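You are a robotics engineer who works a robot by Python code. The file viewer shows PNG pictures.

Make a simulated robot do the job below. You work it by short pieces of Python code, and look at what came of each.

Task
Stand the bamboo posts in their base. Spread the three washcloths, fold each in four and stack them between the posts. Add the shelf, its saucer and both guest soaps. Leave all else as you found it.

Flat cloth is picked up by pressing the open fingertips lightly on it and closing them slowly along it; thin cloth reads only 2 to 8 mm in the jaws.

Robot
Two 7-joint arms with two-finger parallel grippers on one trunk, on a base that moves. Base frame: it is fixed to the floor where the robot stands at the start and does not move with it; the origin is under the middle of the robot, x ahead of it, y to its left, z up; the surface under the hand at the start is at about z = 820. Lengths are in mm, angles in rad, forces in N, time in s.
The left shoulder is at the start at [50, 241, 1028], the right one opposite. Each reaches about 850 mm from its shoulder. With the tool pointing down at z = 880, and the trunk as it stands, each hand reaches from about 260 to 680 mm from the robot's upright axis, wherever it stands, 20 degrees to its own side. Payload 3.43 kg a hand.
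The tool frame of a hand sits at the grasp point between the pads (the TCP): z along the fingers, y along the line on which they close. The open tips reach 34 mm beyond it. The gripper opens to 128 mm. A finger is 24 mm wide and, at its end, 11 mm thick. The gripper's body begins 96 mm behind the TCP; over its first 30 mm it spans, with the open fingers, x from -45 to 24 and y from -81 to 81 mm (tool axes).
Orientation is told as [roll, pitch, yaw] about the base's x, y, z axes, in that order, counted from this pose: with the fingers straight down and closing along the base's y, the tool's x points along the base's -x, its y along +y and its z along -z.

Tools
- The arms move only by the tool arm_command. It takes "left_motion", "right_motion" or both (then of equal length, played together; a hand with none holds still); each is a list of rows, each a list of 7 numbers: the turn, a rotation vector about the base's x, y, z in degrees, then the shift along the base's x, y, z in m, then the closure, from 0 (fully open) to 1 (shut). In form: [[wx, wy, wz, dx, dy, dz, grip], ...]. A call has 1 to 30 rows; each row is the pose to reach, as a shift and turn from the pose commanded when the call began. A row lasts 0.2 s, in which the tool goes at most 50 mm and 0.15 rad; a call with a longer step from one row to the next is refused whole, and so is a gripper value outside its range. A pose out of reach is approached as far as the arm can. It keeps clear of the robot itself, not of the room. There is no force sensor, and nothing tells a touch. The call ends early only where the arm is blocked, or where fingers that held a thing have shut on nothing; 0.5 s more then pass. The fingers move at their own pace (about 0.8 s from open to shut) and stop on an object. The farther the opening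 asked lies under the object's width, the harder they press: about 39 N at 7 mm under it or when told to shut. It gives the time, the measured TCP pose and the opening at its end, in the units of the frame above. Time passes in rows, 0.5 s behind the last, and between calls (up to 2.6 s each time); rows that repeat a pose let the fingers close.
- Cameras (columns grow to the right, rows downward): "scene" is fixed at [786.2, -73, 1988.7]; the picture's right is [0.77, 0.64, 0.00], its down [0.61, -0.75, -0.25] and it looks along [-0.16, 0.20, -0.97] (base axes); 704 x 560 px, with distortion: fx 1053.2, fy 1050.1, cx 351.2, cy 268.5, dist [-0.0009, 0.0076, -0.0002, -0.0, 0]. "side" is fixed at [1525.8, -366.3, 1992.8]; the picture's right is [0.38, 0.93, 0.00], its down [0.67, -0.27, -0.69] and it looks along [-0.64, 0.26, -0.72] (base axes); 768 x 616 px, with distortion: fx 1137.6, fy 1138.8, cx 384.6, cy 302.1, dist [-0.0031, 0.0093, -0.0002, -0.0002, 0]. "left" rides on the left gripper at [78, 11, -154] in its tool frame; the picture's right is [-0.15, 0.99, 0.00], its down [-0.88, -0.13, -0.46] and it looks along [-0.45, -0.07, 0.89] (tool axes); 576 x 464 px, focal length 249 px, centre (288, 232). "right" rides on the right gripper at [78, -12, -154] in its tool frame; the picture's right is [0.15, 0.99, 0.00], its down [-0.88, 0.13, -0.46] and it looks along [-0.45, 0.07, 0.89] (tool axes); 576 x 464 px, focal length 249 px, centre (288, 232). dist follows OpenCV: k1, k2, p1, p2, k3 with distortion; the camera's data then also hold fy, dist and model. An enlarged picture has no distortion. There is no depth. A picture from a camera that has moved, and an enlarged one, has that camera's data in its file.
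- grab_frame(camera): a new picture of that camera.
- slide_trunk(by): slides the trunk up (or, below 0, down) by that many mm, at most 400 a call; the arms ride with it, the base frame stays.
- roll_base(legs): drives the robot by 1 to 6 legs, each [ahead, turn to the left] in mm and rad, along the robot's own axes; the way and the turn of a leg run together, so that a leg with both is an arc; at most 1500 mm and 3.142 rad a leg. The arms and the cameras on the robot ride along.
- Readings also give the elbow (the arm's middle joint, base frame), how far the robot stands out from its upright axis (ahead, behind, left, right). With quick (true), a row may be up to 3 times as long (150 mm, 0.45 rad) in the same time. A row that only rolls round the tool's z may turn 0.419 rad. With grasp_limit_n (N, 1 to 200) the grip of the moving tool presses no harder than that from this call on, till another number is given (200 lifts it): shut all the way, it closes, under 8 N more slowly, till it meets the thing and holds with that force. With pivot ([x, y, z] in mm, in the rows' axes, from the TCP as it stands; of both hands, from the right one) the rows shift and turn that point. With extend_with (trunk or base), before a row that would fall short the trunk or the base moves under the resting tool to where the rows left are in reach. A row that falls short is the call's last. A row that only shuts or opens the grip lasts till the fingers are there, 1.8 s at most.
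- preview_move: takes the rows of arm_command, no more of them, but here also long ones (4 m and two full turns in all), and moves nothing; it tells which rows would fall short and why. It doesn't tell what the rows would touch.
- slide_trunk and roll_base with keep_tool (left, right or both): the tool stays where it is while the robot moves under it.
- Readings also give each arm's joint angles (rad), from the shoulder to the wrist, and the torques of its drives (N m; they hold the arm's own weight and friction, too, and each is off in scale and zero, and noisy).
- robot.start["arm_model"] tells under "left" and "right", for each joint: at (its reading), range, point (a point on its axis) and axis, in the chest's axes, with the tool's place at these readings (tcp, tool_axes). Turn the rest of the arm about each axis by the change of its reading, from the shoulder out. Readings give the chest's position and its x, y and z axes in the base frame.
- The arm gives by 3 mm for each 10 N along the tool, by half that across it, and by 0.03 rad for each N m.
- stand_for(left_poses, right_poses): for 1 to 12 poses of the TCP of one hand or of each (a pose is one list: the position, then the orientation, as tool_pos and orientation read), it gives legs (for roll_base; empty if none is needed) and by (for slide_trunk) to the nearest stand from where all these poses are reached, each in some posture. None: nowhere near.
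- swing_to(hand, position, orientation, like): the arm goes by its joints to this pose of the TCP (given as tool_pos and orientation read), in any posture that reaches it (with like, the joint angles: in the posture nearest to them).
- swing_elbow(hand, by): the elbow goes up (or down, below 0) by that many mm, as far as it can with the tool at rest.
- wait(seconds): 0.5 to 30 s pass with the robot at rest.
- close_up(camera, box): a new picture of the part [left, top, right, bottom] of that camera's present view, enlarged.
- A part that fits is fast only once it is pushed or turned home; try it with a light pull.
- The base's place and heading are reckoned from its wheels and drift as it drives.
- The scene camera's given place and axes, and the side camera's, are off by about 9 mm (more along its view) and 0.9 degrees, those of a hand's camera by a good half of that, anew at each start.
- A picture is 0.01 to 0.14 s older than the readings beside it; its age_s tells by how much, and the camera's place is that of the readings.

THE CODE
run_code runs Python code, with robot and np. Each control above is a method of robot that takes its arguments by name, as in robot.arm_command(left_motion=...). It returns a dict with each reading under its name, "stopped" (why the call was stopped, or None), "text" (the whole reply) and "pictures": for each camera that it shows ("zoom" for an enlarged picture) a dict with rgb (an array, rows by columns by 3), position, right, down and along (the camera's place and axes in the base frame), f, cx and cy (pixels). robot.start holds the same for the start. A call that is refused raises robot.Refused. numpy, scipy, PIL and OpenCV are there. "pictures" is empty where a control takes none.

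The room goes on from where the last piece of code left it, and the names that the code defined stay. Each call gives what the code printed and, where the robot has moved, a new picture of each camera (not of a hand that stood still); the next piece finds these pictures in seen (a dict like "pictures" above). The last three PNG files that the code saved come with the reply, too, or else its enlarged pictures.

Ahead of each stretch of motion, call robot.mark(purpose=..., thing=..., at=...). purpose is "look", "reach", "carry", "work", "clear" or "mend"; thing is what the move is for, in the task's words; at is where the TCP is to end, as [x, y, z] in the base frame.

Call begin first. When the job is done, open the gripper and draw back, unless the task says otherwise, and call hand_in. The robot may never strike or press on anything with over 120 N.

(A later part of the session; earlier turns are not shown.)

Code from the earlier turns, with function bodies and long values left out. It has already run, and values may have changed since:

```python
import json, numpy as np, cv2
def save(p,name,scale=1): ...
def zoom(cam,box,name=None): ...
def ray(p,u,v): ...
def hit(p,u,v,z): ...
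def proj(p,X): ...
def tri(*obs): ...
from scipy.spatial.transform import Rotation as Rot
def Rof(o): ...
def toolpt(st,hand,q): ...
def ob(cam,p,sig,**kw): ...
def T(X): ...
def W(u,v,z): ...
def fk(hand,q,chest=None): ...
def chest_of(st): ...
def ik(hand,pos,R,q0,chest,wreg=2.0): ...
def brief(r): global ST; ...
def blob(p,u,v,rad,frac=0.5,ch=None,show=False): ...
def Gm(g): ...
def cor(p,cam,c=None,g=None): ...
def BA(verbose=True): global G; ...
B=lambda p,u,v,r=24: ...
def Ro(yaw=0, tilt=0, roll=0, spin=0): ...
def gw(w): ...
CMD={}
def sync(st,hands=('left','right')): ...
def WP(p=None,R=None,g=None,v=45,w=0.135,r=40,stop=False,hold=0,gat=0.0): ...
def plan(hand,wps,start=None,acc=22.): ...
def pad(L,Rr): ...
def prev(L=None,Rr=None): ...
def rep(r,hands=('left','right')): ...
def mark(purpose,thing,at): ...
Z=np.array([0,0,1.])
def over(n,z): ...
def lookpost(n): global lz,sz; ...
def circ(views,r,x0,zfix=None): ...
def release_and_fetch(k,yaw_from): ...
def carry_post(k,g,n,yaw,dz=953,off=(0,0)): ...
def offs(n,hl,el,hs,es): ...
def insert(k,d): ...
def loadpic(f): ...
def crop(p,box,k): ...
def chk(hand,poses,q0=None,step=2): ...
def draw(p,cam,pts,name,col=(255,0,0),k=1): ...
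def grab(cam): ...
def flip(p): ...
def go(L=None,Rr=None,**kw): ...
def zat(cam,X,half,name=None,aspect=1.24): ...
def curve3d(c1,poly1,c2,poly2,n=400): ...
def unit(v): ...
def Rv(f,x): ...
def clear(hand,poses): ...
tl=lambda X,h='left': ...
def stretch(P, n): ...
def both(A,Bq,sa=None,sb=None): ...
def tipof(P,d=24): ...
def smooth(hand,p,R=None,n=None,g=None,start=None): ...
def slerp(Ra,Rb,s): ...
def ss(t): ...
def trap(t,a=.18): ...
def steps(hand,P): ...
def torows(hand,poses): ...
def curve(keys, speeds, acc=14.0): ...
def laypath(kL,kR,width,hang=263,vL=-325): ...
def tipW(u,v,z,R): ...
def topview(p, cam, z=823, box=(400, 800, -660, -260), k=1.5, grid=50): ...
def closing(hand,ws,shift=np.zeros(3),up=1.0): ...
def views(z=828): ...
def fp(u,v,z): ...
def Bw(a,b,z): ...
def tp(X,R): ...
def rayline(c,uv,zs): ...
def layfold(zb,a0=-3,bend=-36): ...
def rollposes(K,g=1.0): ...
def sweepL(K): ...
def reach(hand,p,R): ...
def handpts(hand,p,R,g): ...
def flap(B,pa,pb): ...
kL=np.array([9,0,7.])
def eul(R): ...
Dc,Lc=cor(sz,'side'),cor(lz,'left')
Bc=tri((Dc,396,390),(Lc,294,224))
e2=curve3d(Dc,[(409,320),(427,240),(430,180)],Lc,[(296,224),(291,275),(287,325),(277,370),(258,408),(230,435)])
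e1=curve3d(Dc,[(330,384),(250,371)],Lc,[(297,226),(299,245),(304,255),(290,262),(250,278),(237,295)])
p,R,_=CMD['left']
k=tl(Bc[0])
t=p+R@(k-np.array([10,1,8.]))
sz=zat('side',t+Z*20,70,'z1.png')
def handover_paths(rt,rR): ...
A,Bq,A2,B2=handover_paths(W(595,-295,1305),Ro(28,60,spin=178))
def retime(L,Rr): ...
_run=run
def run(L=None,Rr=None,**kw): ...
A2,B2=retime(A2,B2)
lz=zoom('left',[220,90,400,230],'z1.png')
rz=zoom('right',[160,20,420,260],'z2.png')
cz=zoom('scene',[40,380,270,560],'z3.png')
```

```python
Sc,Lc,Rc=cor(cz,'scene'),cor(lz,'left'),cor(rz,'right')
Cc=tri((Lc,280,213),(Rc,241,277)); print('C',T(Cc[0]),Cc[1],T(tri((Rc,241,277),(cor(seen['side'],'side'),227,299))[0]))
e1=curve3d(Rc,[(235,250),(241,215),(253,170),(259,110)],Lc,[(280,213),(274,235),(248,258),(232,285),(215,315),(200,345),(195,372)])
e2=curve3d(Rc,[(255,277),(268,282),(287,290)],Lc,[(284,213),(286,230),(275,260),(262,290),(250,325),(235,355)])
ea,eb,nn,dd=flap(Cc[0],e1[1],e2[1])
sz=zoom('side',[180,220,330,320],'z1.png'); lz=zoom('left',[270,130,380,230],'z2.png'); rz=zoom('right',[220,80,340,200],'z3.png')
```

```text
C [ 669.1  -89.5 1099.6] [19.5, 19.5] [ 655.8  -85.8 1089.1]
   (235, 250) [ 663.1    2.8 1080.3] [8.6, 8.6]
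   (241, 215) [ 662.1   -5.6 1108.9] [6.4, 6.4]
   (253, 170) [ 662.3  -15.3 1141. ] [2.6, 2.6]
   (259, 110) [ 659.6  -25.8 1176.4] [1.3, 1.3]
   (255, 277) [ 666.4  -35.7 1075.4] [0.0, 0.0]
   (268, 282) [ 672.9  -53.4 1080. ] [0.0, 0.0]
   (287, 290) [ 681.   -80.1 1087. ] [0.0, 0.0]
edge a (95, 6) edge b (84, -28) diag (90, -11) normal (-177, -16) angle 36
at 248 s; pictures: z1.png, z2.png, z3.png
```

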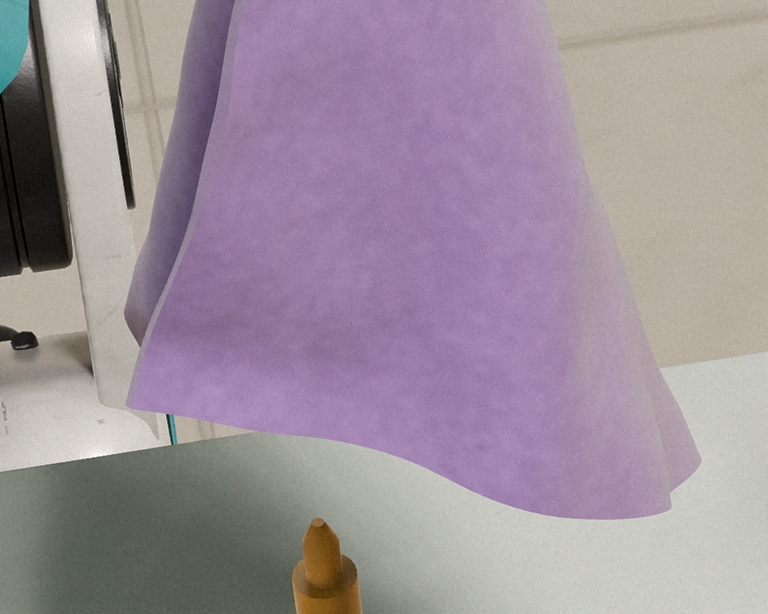

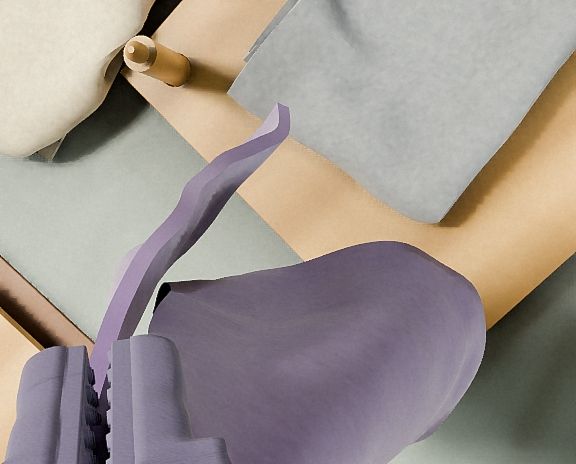

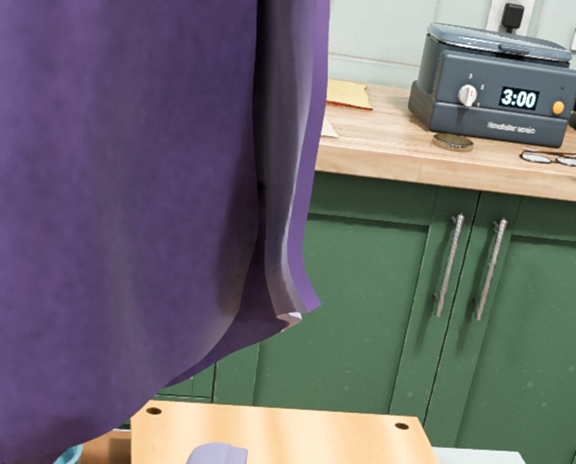

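```python
Cg=W(665,-87,1092)
sz=zat('side',Cg,110,'s.png'); lz=zat('left',Cg,90,'l.png'); rz=zat('right',Cg,110,'r.png')
for p,c in((sz,'side'),(lz,'left'),(rz,'right')): print(c,p['rgb'].shape,proj(cor(p,c),Cg))
```

```text
side (614, 768, 3) [386. 309.]
left (464, 576, 3) [291.5 233. ]
right (464, 576, 3) [289.3 233.3]
at 248 s; pictures: s.png, l.png, r.png
```

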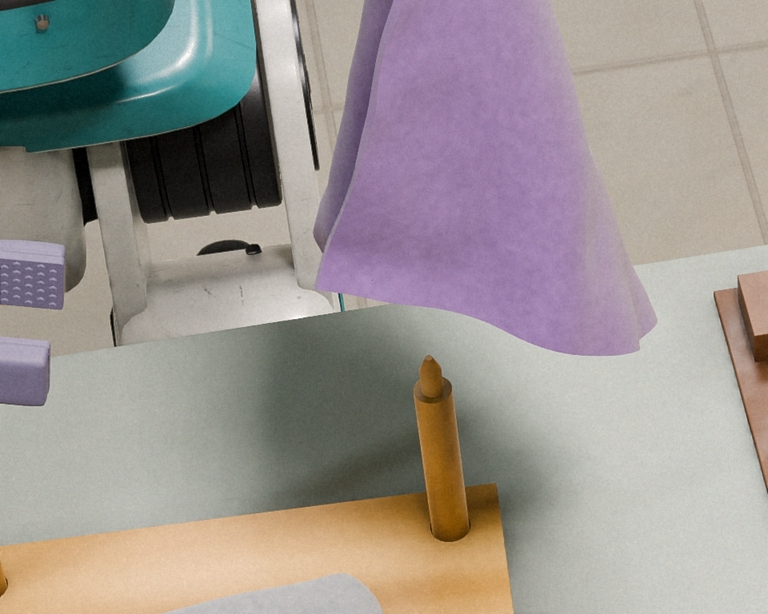

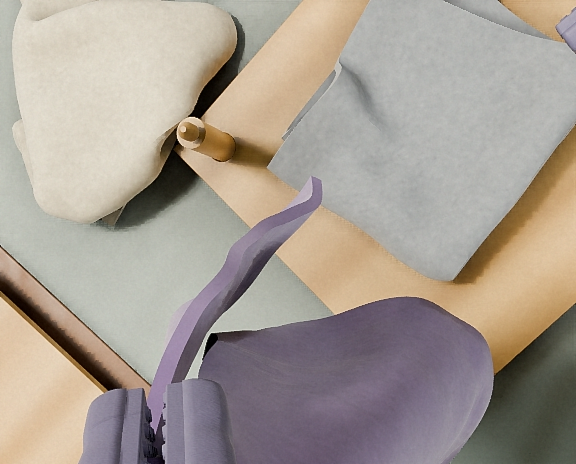

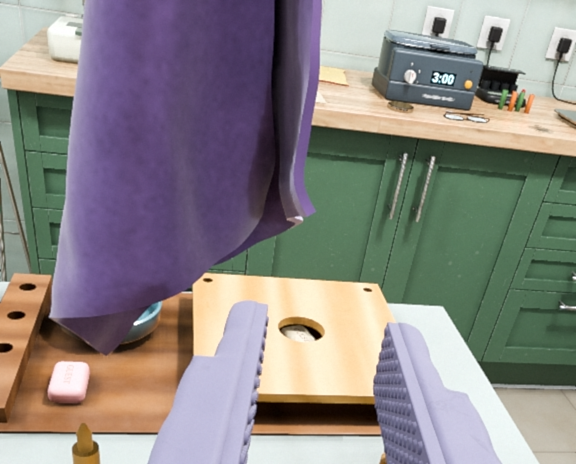

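```python
C,e=tri((cor(sz,'side'),316,289),(cor(lz,'left'),316,179),(cor(rz,'right'),298,220)); print(T(C),e)
for a,b in (((cor(sz,'side'),316,289),(cor(lz,'left'),316,179)),((cor(sz,'side'),316,289),(cor(rz,'right'),298,220)),((cor(lz,'left'),316,179),(cor(rz,'right'),298,220))):
    X,e=tri(a,b); print(T(X),e)
print(tl(C,'right'), np.linalg.norm(C-(CMD['left'][0]+CMD['left'][1]@np.array([10,0,8]))))
print(kL if 'kL' in globals() else None)
```

```text
[ 666.7 -109.2 1108.5] [1.2, 3.0, 2.7]
[ 669.3 -109.3 1111.7] [1.0, 1.0]
[ 664.4 -110.  1107.7] [0.7, 0.7]
[ 667.  -107.8 1107.6] [2.7, 2.7]
[ 20.4 -10.4 124.3] 230.4242796805521
[9. 0. 7.]
at 248 s; pictures: none, as the robot has not moved
```

```python
cs,cl,cr_=cor(sz,'side'),cor(lz,'left'),cor(rz,'right')
print('bottom'); Eb=curve3d(cs,[(350,293),(390,300),(430,307),(480,325)],cr_,[(298,222),(270,237),(245,250),(222,264),(200,275),(165,296),(130,315)])
print('up'); Eu=curve3d(cs,[(326,255),(338,222),(355,175),(368,120)],cr_,[(298,220),(293,195),(294,165),(300,140),(308,105),(312,60),(312,0)])
print('up l'); Eu2=curve3d(cs,[(326,255),(338,222),(355,175),(368,120)],cl,[(316,179),(315,200),(290,215),(262,230),(240,255),(228,282),(200,315),(175,365)])
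flap(C,Eb[1],Eu[1])
```

```text
bottom
   (350, 293) [ 662.6  -98.7 1100.3] [0.0, 0.0]
   (390, 300) [ 660.1  -85.  1091.2] [0.0, 0.0]
   (430, 307) [ 657.1  -71.1 1081.6] [0.0, 0.0]
   (480, 325) [ 670.4  -54.7 1081.9] [0.0, 0.0]
up
   (326, 255) [ 660.9 -105.  1119.2] [0.1, 0.1]
   (338, 222) [ 661.8  -99.1 1135.2] [0.0, 0.0]
   (355, 175) [ 664.4  -91.  1158.6] [0.0, 0.0]
   (368, 120) [ 662.8  -84.  1181.4] [0.1, 0.1]
up l
   (326, 255) [ 664.7 -105.  1123. ] [0.0, 0.0]
   (338, 222) [ 663.4  -99.3 1136.7] [0.1, 0.1]
   (355, 175) [ 664.5  -91.1 1158.7] [0.1, 0.1]
   (368, 120) [ 663.4  -84.  1182. ] [0.1, 0.1]
edge a (105, -35) edge b (116, 67) diag (109, 16) normal (18, 3) angle 102
at 248 s; pictures: none, as the robot has not moved
```

```python
RR=Ro(88,78,spin=180); f=RR[:,2]
Cc=W(665,-109,1108)
tg=Cc+RR[:,0]*6-f*7
Bq=plan('right',[WP(tg-f*50,RR,v=25,r=25),WP(tg,RR,v=14)],acc=10)
print(len(Bq),T(tg)); chk('right',Bq); 
mark('reach','purple washcloth',tg)
go(None,Bq)
sz=zat('side',Cc,110,'s.png'); lz=zat('left',Cc,90,'l.png'); rz=zat('right',Cc,70,'r.png')
```

```text
8 [ 664.8 -114.6 1115.3]
right ik worst 0.0 q [1.41, 0.21, -1.21, 1.33, -0.98, 0.69, -0.8] elbow [ 493.1 -585.6 1087.6]
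8 rows: every row is in reach
t 250.4 right uvz [ 664.4 -114.6 1115.2] err [-0.4  0.  -0.1] [ 0.2 -0.1 -0. ] w 35.8 q [1.4, 0.21, -1.2, 1.34, -1.0, 0.69, -0.8] elb [ 492.4 -585.1 1085. ] tq [15.54, 0.28, 6.82, 1.83, 0.44, -0.87, -0.07]
at 253 s; pictures: scene, right, side, s.png, l.png, r.png
```

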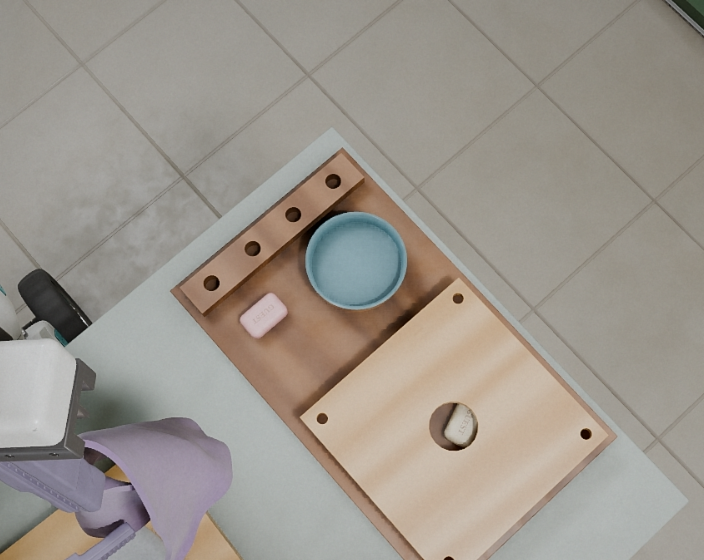

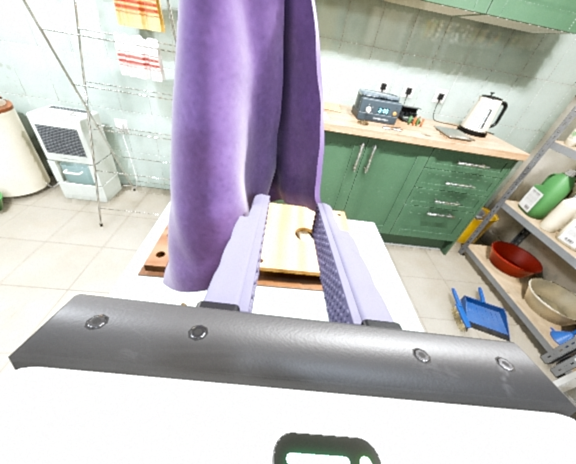

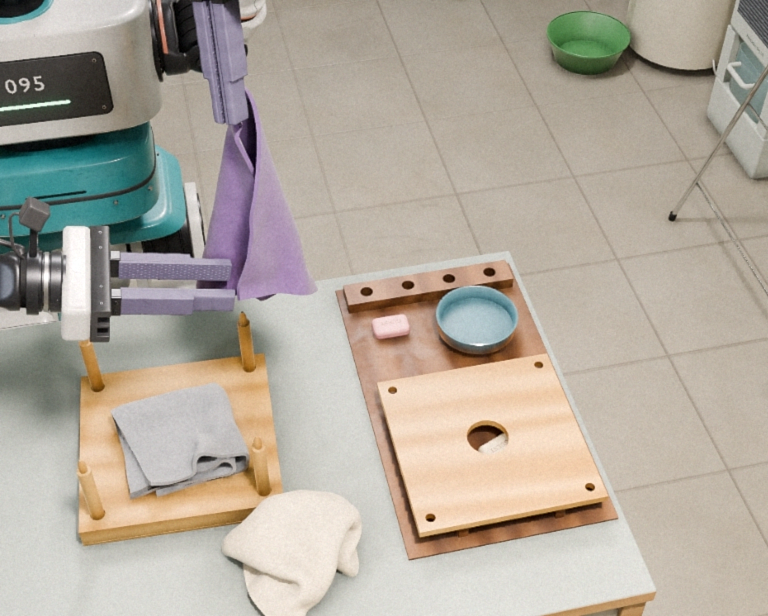

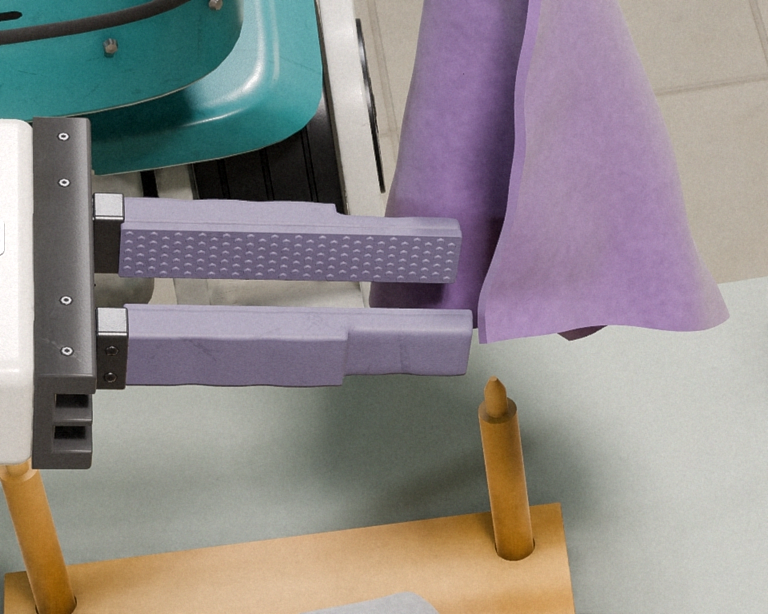

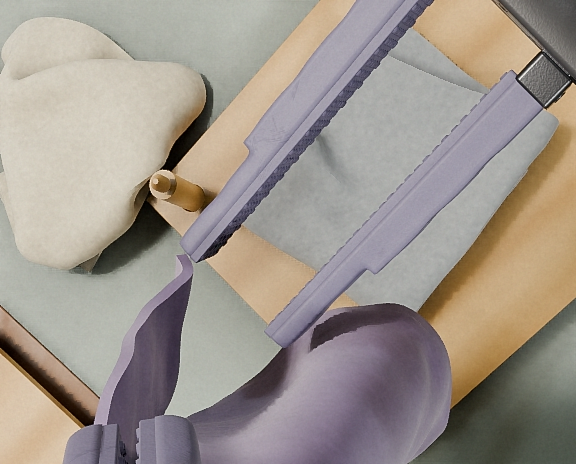

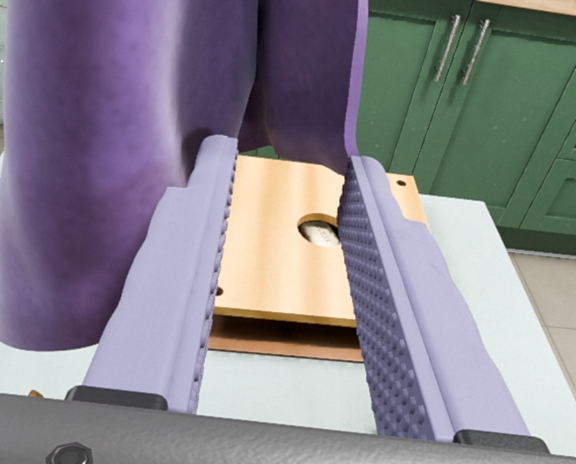

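```python
Cc=W(680,-80,1100)
sz=zat('side',Cc,80,'s.png'); lz=zat('left',Cc,80,'l.png'); rz=zat('right',Cc,60,'r.png')
```

```text
at 253 s; pictures: s.png, l.png, r.png
```

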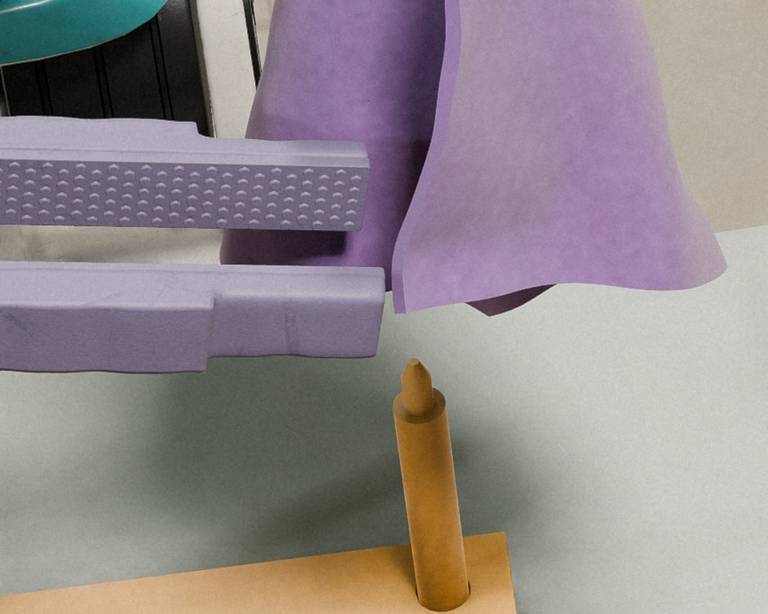

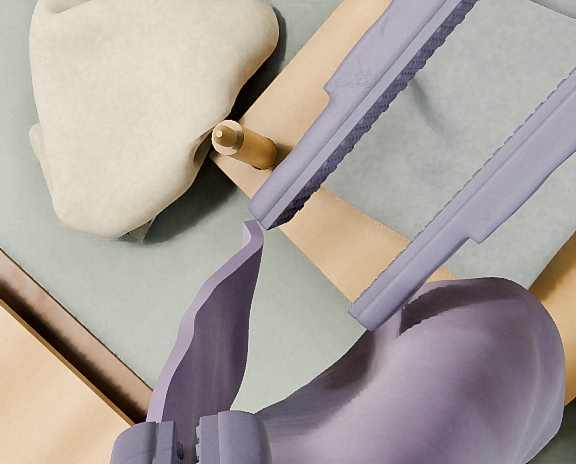

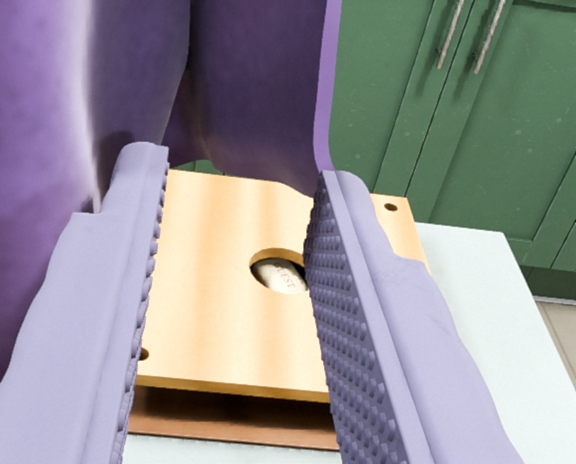

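```python
cs,cl,cr_=cor(sz,'side'),cor(lz,'left'),cor(rz,'right')
C,e=tri((cs,399,313),(cl,250,222)); print(T(C),e,tl(C,'right'))
print('up'); Eu=curve3d(cs,[(398,270),(408,225),(428,170),(443,100),(452,30)],cr_,[(325,190),(323,160),(322,120),(324,80),(327,40),(330,0)])
print(np.round([tl(x,'right') for x in Eu],1))
print('bottom'); Eb=curve3d(cs,[(430,308),(470,298),(520,288),(570,283)],cr_,[(320,197),(300,191),(280,182),(250,177),(220,170),(205,160)])
print(np.round([tl(x,'right') for x in Eb],1))
B_=CMD['left'][0]+CMD['left'][1]@np.array([10,0,8]); print(np.linalg.norm(C-B_))
# fingertip check
for y in (-18,18):
    X=CMD['right'][0]+CMD['right'][1]@np.array([12,y,34]); print(y,T(X),proj(cs,X),proj(cl,X),proj(cr_,X))
```

```text
[ 691.9  -76.2 1110.6] [1.1, 1.1] [ 3.6 25.7 39.5]
up
   (398, 270) [ 685.   -75.9 1119. ] [0.0, 0.0]
   (408, 225) [ 682.3  -71.7 1131.8] [0.0, 0.0]
   (428, 170) [ 680.4  -64.9 1148.3] [0.0, 0.0]
   (443, 100) [ 675.8  -60.9 1159.3] [6.2, 6.2]
   (452, 30) [ 670.1  -59.2 1166.2] [15.0, 15.0]
[[11.8 18.8 37.8]
 [25.2 16.  39.1]
 [42.7 13.9 42.3]
 [54.3  9.1 43.8]
 [61.3  3.3 43.7]]
bottom
   (430, 308) [ 686.6  -69.  1105. ] [0.0, 0.0]
   (470, 298) [ 680.5  -58.1 1100.2] [0.0, 0.0]
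   (520, 288) [ 672.1  -44.3 1092.5] [0.0, 0.0]
   (570, 283) [ 665.6  -30.5 1084.7] [0.0, 0.0]
[[ -0.4  20.2  47.4]
 [ -2.9  13.7  58.9]
 [ -7.7   4.9  73.7]
 [-12.5  -2.1  88.6]]
229.5623298147023
-18 [ 648.1  -78.2 1120. ] [370.4 170.5] [347.8 304.3] [175.1 147.2]
18 [ 684.   -79.5 1120. ] [383.1 267. ] [270.4 226.8] [321.8 168.4]
at 253 s; pictures: none, as the robot has not moved
```

```python
robot.wait(seconds=1.0)
sz=zat('side',Cc,80,'s.png'); lz=zat('left',Cc,80,'l.png'); rz=zat('right',Cc,60,'r.png')
```

```text
at 255 s; pictures: scene, side, s.png, l.png, r.png
```

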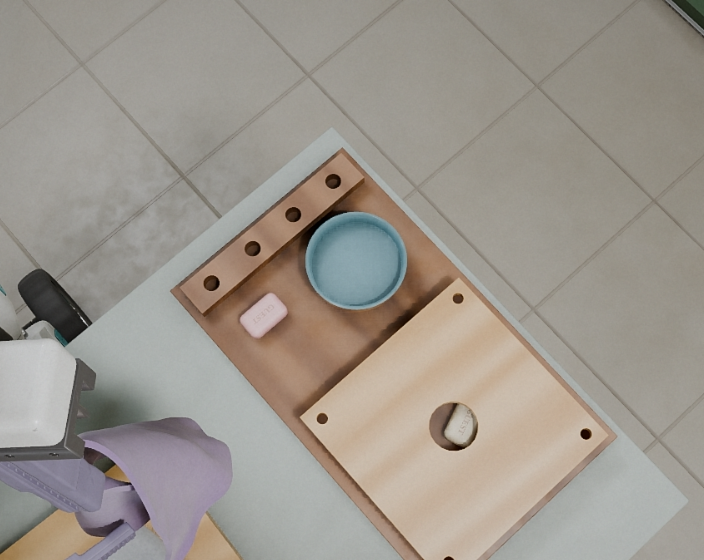

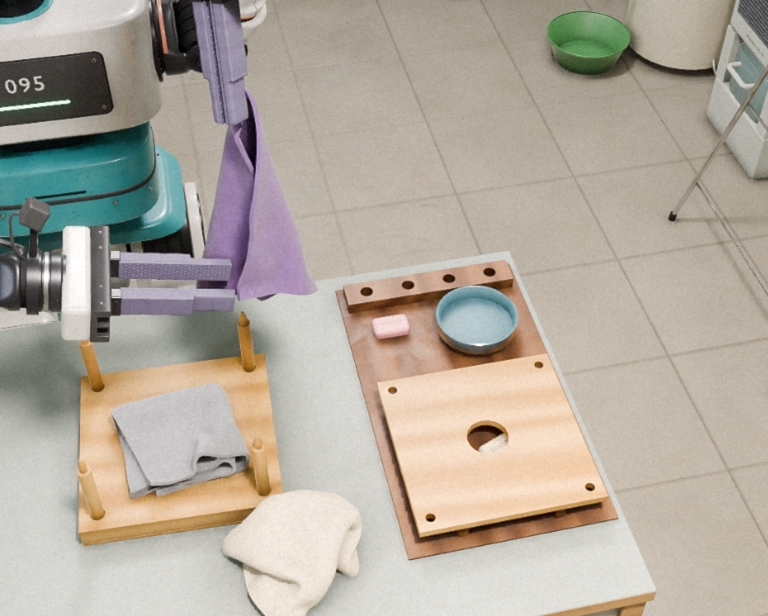

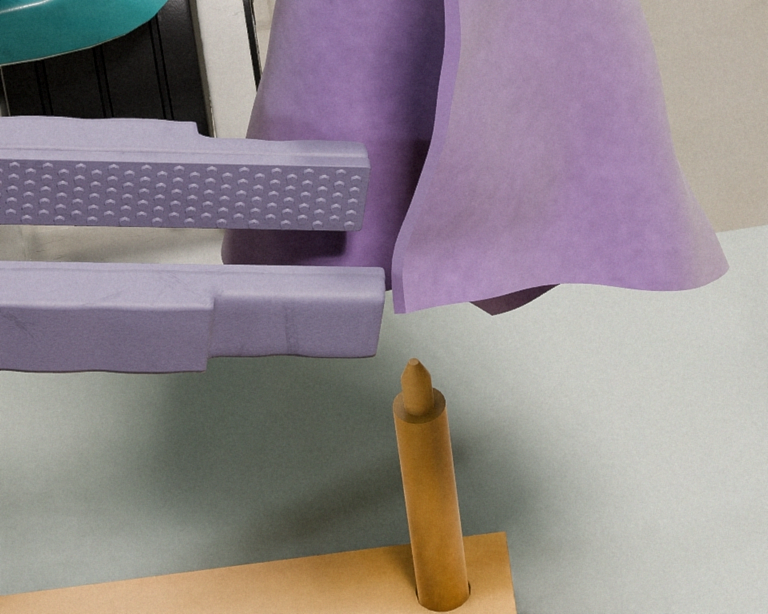

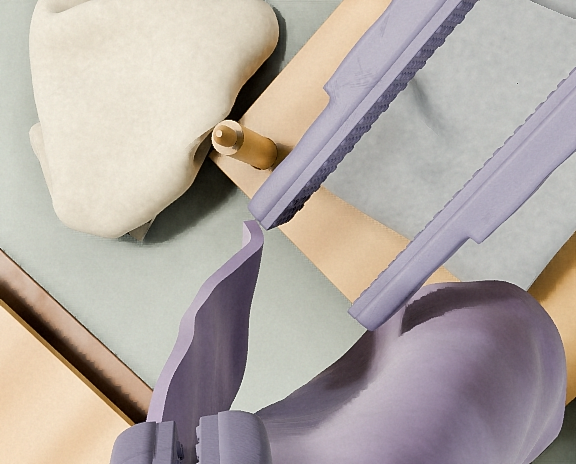

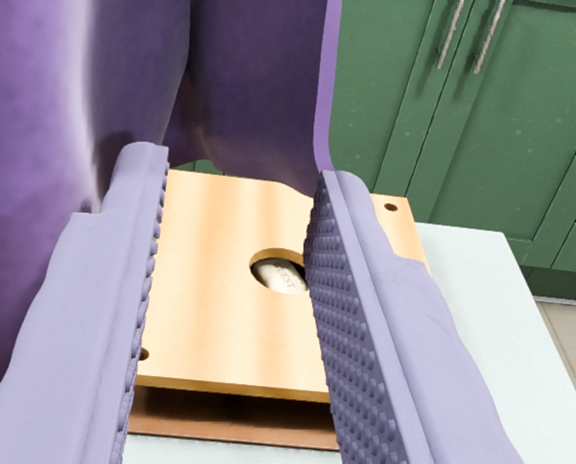

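```python
p0,R_,_=CMD['right']
tg=p0-R_[:,2]*12+W(22,0,0)
mark('mend','purple washcloth',tg)
Bq=plan('right',[WP(tg,R_,gw(48),v=10)],acc=8)
go(None,Bq)
sz=zat('side',Cc,80,'s.png'); lz=zat('left',Cc,80,'l.png'); rz=zat('right',Cc,60,'r.png')
```

```text
3 rows: every row is in reach
t 256.0 right uvz [ 685.7 -125.9 1117.7] err [-0.7  0.5 -0.1] [0.2 0.  0. ] w 47.8 q [1.4, 0.2, -1.16, 1.24, -0.96, 0.77, -0.87] elb [ 493.6 -579.8 1085. ] tq [16.38, 0.44, 6.48, 2.1, 0.49, -0.75, -0.02]
at 258 s; pictures: scene, right, side, s.png, l.png, r.png
```

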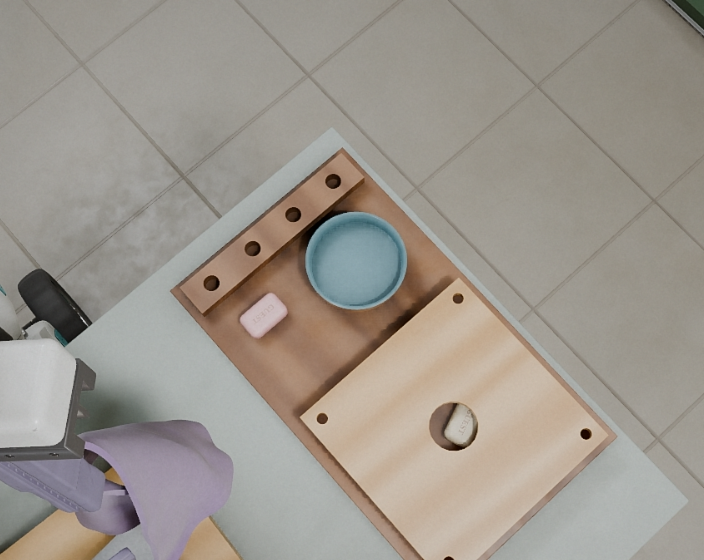

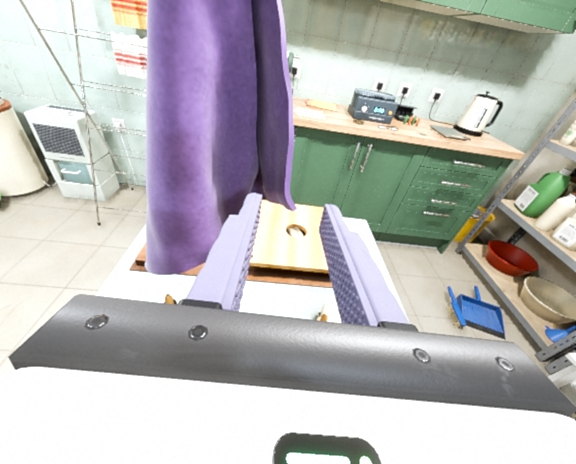

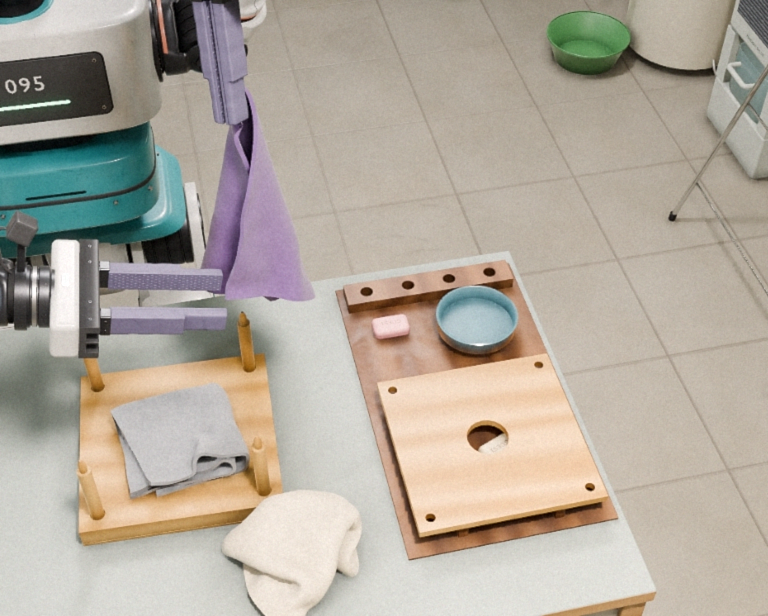

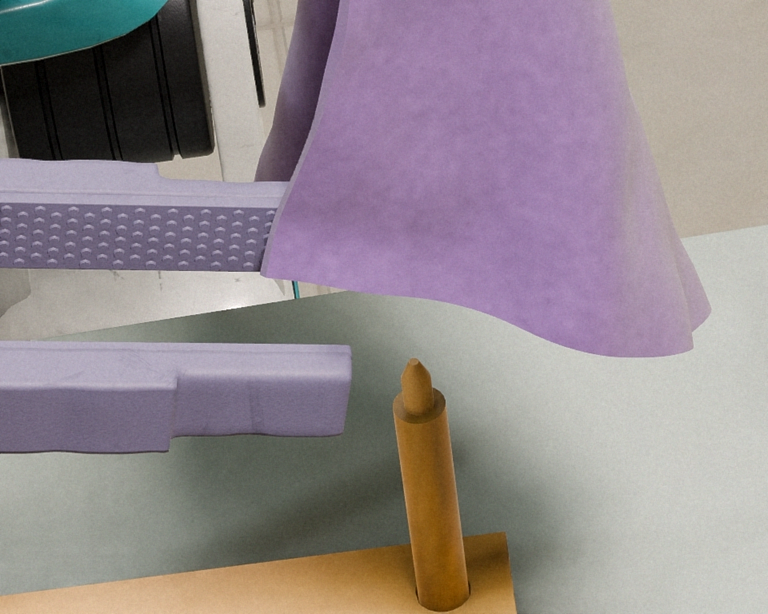

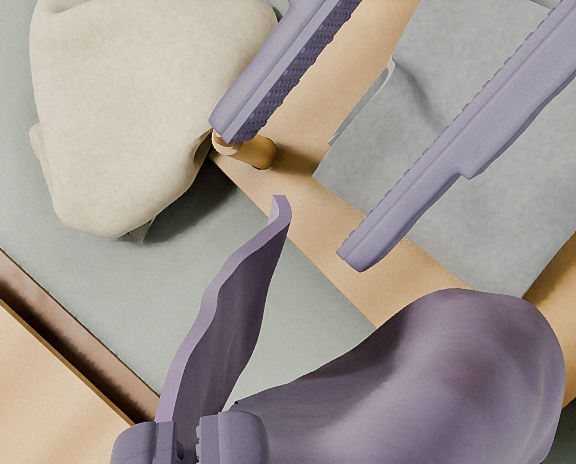

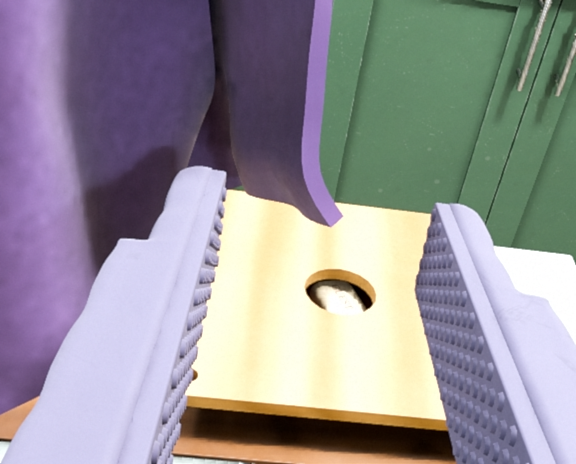

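```python
sz=zat('side',Cc,80,'s.png'); lz=zat('left',Cc,80,'l.png'); rz=zat('right',Cc,60,'r.png')
```

```text
at 258 s; pictures: s.png, l.png, r.png
```

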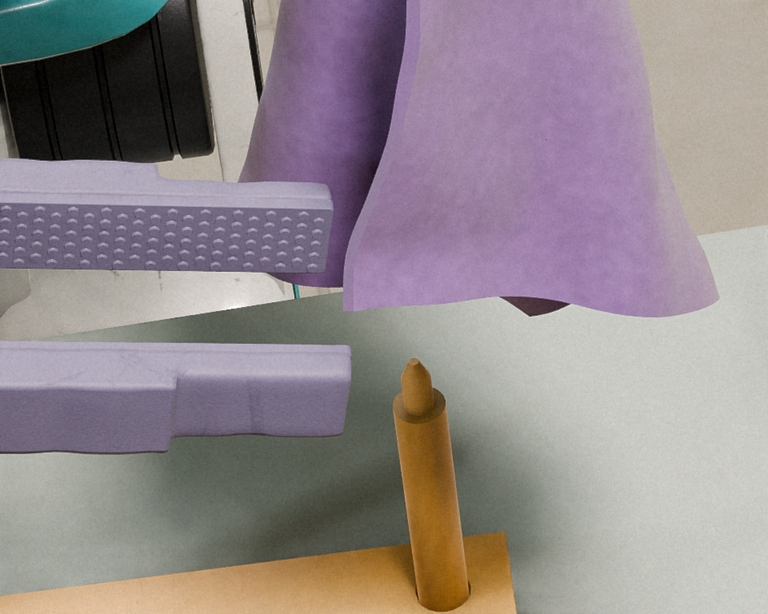

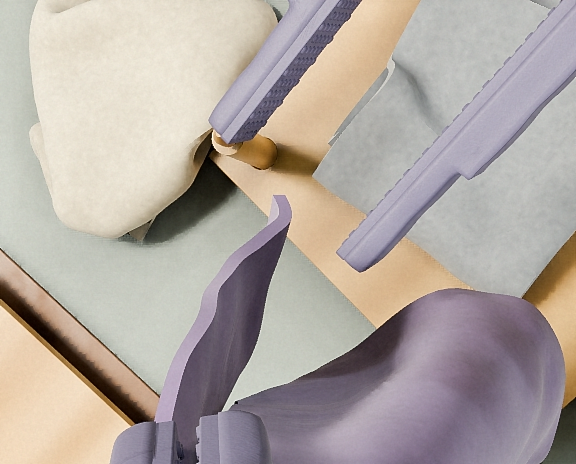

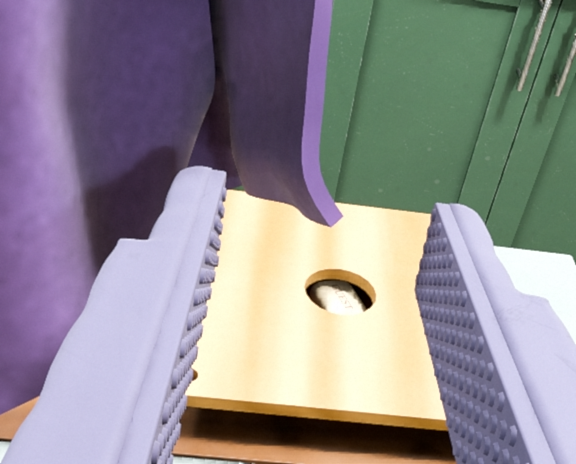

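```python
cs,cl,cr_=cor(sz,'side'),cor(lz,'left'),cor(rz,'right')
C,e=tri((cs,348,310),(cl,279,197),(cr_,336,221)); print(T(C),e,tl(C,'right'))
C2,e=tri((cl,279,197),(cr_,336,221)); print(T(C2),e,tl(C2,'right'))
print('up'); Eu=curve3d(cs,[(350,260),(365,215),(385,160),(400,100)],cr_,[(336,221),(320,190),(311,160),(312,120),(317,80),(322,40),(324,0)])
print(np.round([tl(x,'right') for x in Eu],1))
print(np.linalg.norm(C-B_))
```

```text
[ 689.5  -88.9 1111.7] [1.1, 1.3, 0.3] [ 1.8  1.8 38. ]
[ 689.8  -87.5 1110.5] [0.1, 0.1] [ 0.9  2.1 39.6]
up
   (350, 260) [ 682.8  -87.5 1123.1] [0.0, 0.0]
   (365, 215) [ 680.4  -82.1 1135.8] [0.0, 0.0]
   (385, 160) [ 679.9  -75.3 1153.5] [0.0, 0.0]
   (400, 100) [ 675.9  -71.  1162.2] [5.6, 5.6]
[[ 13.2  -5.   36.7]
 [ 26.7  -7.6  39.2]
 [ 45.4  -8.3  42.3]
 [ 54.9 -12.4  44.5]]
228.7816934872835
at 258 s; pictures: none, as the robot has not moved
```

```python
p0,R_,_=CMD['right']
tg=p0+R_[:,2]*23+W(-5,0,0)+R_[:,0]*3
mark('reach','purple washcloth',tg)
Bq=plan('right',[WP(tg,R_,gw(44),v=12)],acc=10)+[(tg,R_,1.0)]
go(None,Bq,grasp_limit_n=25)
Cc=CMD['right'][0]+R_[:,2]*15
sz=zat('side',Cc,80,'s.png'); lz=zat('left',Cc,80,'l.png'); rz=zat('right',Cc,50,'r.png')
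```

```text
4 rows: every row is in reach
t 260.2 right uvz [ 681.8 -103.  1116.4] err [-0.4  0.2  0.4] [ 0.1 -0.1 -0. ] w 2.8 q [1.41, 0.14, -1.18, 1.21, -0.98, 0.74, -0.86] elb [ 496.  -563.2 1087. ] tq [16.61, -0.07, 6.18, 1.9, 0.53, -0.69, -0.05]
at 261 s; pictures: scene, right, side, s.png, l.png, r.png
```

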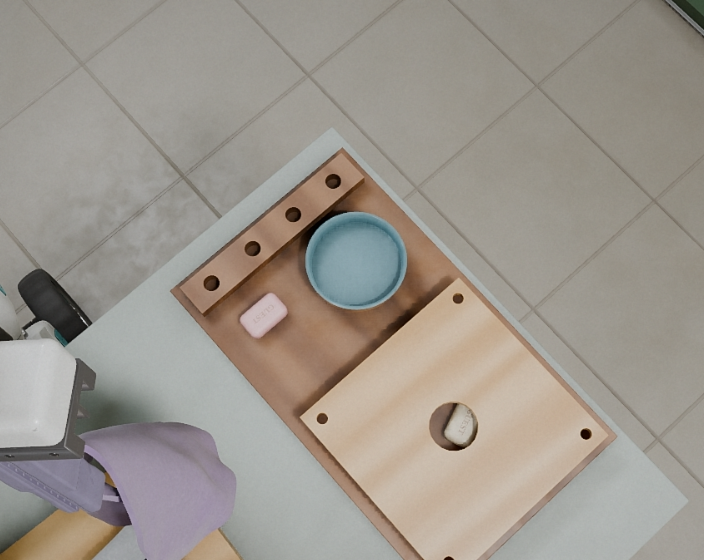

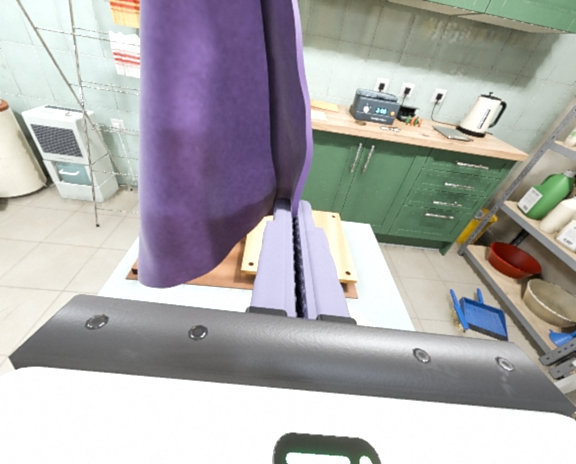

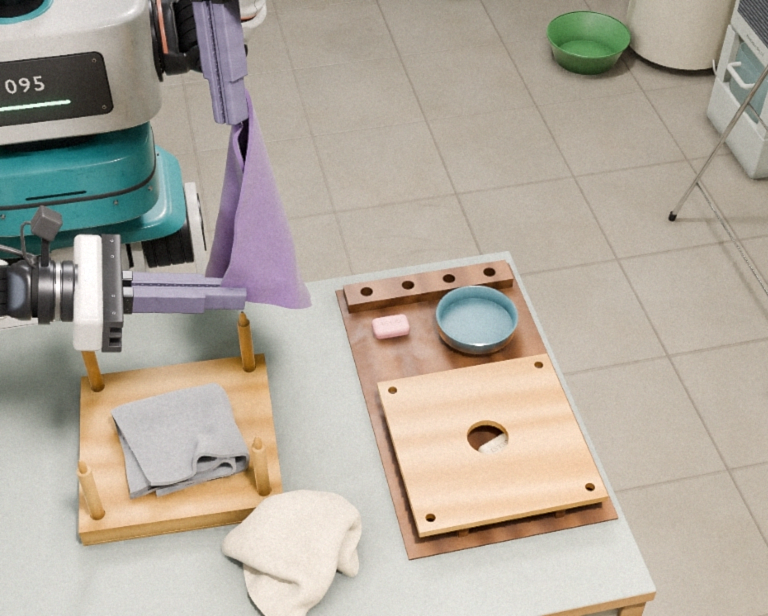

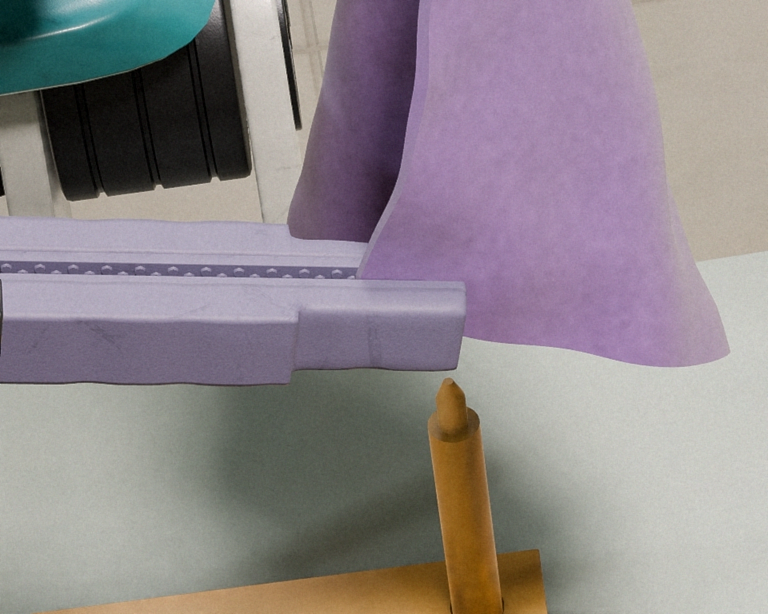

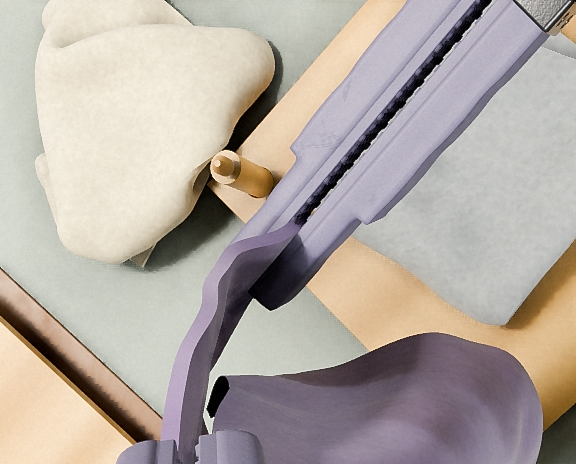

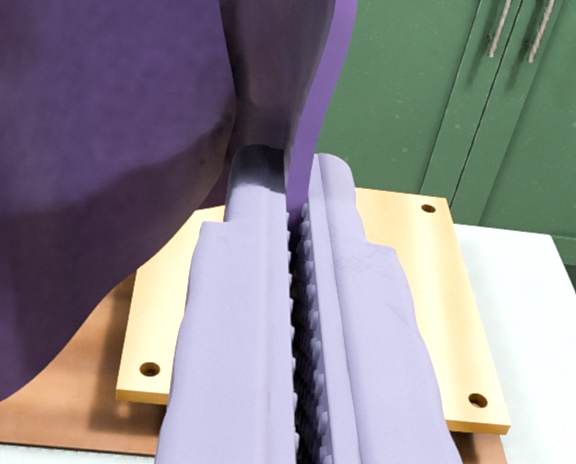

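```python
Xm=W(650,-70,1210)
sz=zat('side',Xm,170,'s.png'); rz=grab('right'); save(rz,'r.png',2); lz=zat('left',CMD['left'][0]+CMD['left'][1][:,2]*30,60,'l.png')
print(T(CMD['left'][0]),T(CMD['right'][0]))
cs=cor(sz,'side')
for k in ([10,0,8],[0,0,34],[12,0,34],[-12,0,34]): print(k,proj(cs,CMD['left'][0]+CMD['left'][1]@np.array(k,float)))
```

```text
[ 625.  -60. 1338.] [ 682.2 -103.2 1116. ]
[10, 0, 8] [364.2 107.9]
[0, 0, 34] [382.5 149.6]
[12, 0, 34] [368.6 157.1]
[-12, 0, 34] [396.1 142.3]
at 261 s; pictures: s.png, r.png, l.png
```

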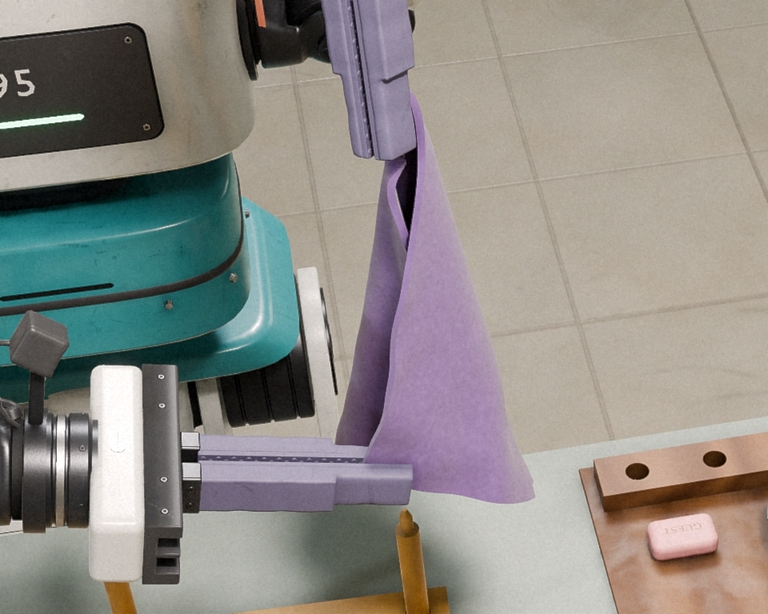

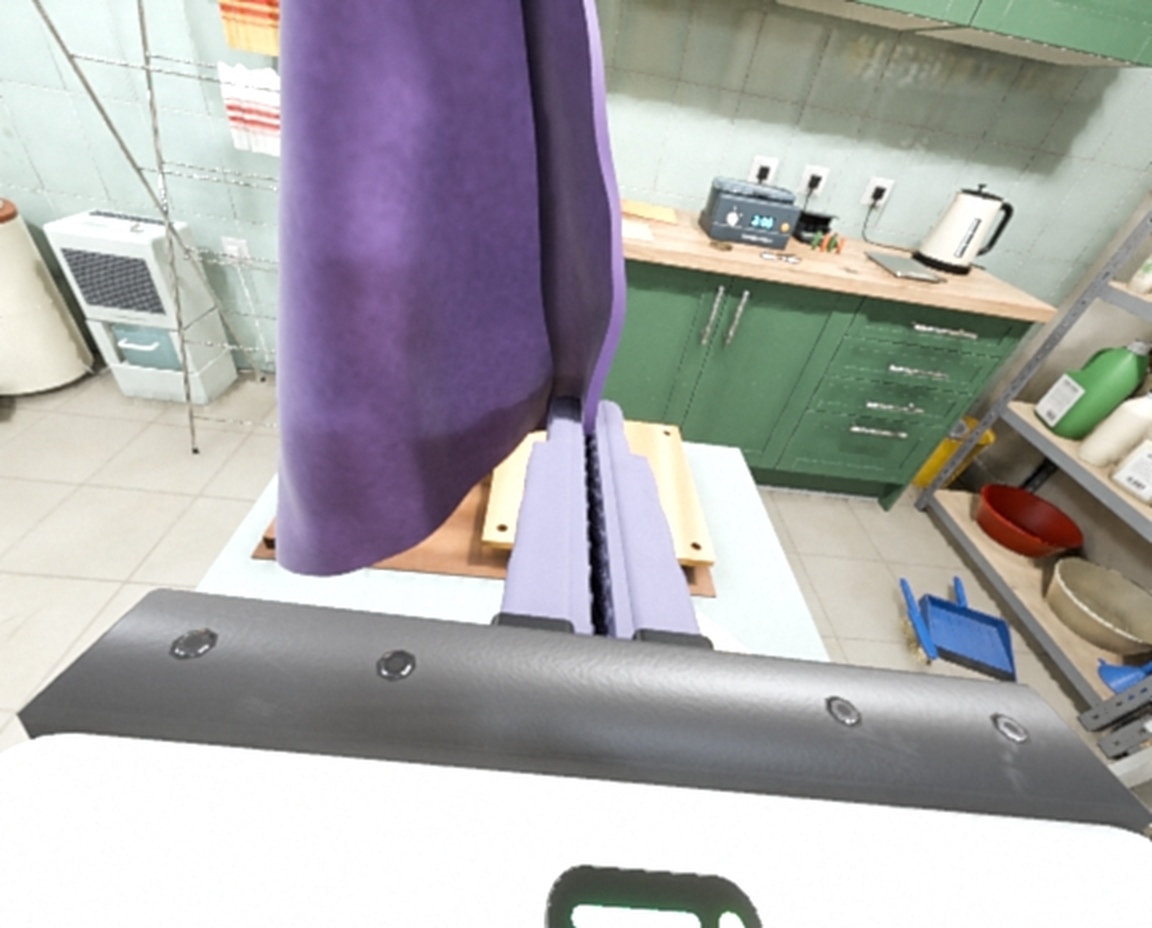

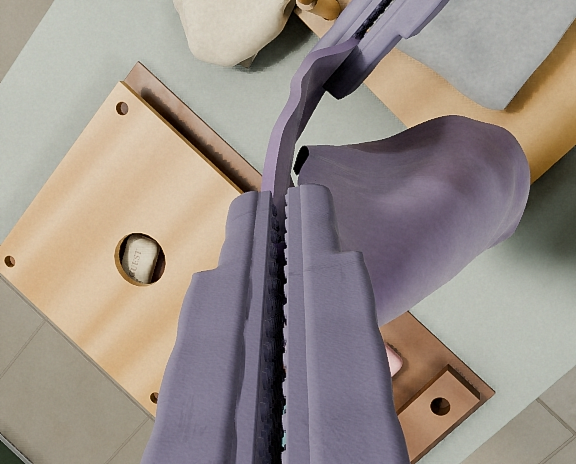

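```python
kL=np.array([10,0,7.]); kR=np.array([2,0,2.])
def spreadpath(kL,kR,sp0=-138,t0=18,wend=261,N=34):
    pL,RL,_=CMD['left']; pR,RR,_=CMD['right']
    b0=T(pL+RL@kL); c0=T(pR+RR@kR); d0=c0-b0; w0=np.linalg.norm(d0); d1=np.array([0,-1.,0]); u0=d0/w0
    ax=np.cross(u0,d1); ang=np.arctan2(np.linalg.norm(ax),u0@d1); ax/=np.linalg.norm(ax)
    b1=np.array([690,-322,1275.]); A=[];Bq=[]; Rend=Ro(0,45,spin=90)
    for j in range(1,N+1):
        t=j/N; s=trap(t,.22); s2=ss(t)
        R=Ro(0,t0+(45-t0)*s2,spin=sp0+(90-sp0)*s)
        b=b0+(b1-b0)*np.array([s2,s2,ss(max(0,2*t-1))])
        w=w0+(wend-w0)*ss(max(0,(t-.5)*2))
        c=b+Rot.from_rotvec(ax*ang*ss(min(1,t*1.15))).apply(u0)*w
        R2=slerp(RR,Rend,s2)
        A.append((W(*b)-R@kL,R,1.0)); Bq.append((W(*c)-R2@kR,R2,1.0))
    print('w0',w0); return A,Bq
A,Bq=spreadpath(kL,kR)
chk('left',A); chk('right',Bq)
for i in range(0,34,3): print(i,T(A[i][0]),T(Bq[i][0]))
A2,B2=retime(A,Bq); print(len(A2)); pv=prev(A,Bq)
```

```text
w0 224.02400142277102
left ik worst 0.0 q [2.48, 0.01, -1.78, 1.16, 1.76, -1.44, -0.43] elbow [ 392.7  -69.7 1370.2]
right ik worst 0.0 q [2.25, 0.87, -1.46, 1.57, -1.63, 1.6, -0.89] elbow [ 352.6 -758.9 1265.5]
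0 [ 625.2  -60.6 1338. ] [ 682.3 -104.9 1116.1]
3 [ 628.2  -68.7 1338.2] [ 683.7 -128.6 1119. ]
6 [ 634.7  -85.3 1339. ] [ 685.8 -174.9 1127.3]
9 [ 644.  -110.  1340.5] [ 687.6 -235.9 1144.1]
12 [ 654.  -141.6 1342.3] [ 688.2 -303.  1170.8]
15 [ 663.4 -177.7 1343.9] [ 687.5 -368.  1206.3]
18 [ 671.4 -215.6 1342.7] [ 686.  -425.9 1243.3]
21 [ 677.3 -252.3 1332.7] [ 684.7 -477.2 1270.4]
24 [ 681.2 -284.8 1316.8] [ 684.  -520.1 1286.6]
27 [ 683.2 -310.3 1299.3] [ 684.8 -553.6 1290.2]
30 [ 684.5 -326.3 1285.5] [ 687.4 -576.4 1281.2]
33 [ 685.1 -332.  1279.9] [ 688.6 -585.  1276.4]
35
34 rows: every row is in reach
at 261 s; pictures: scene, side
```

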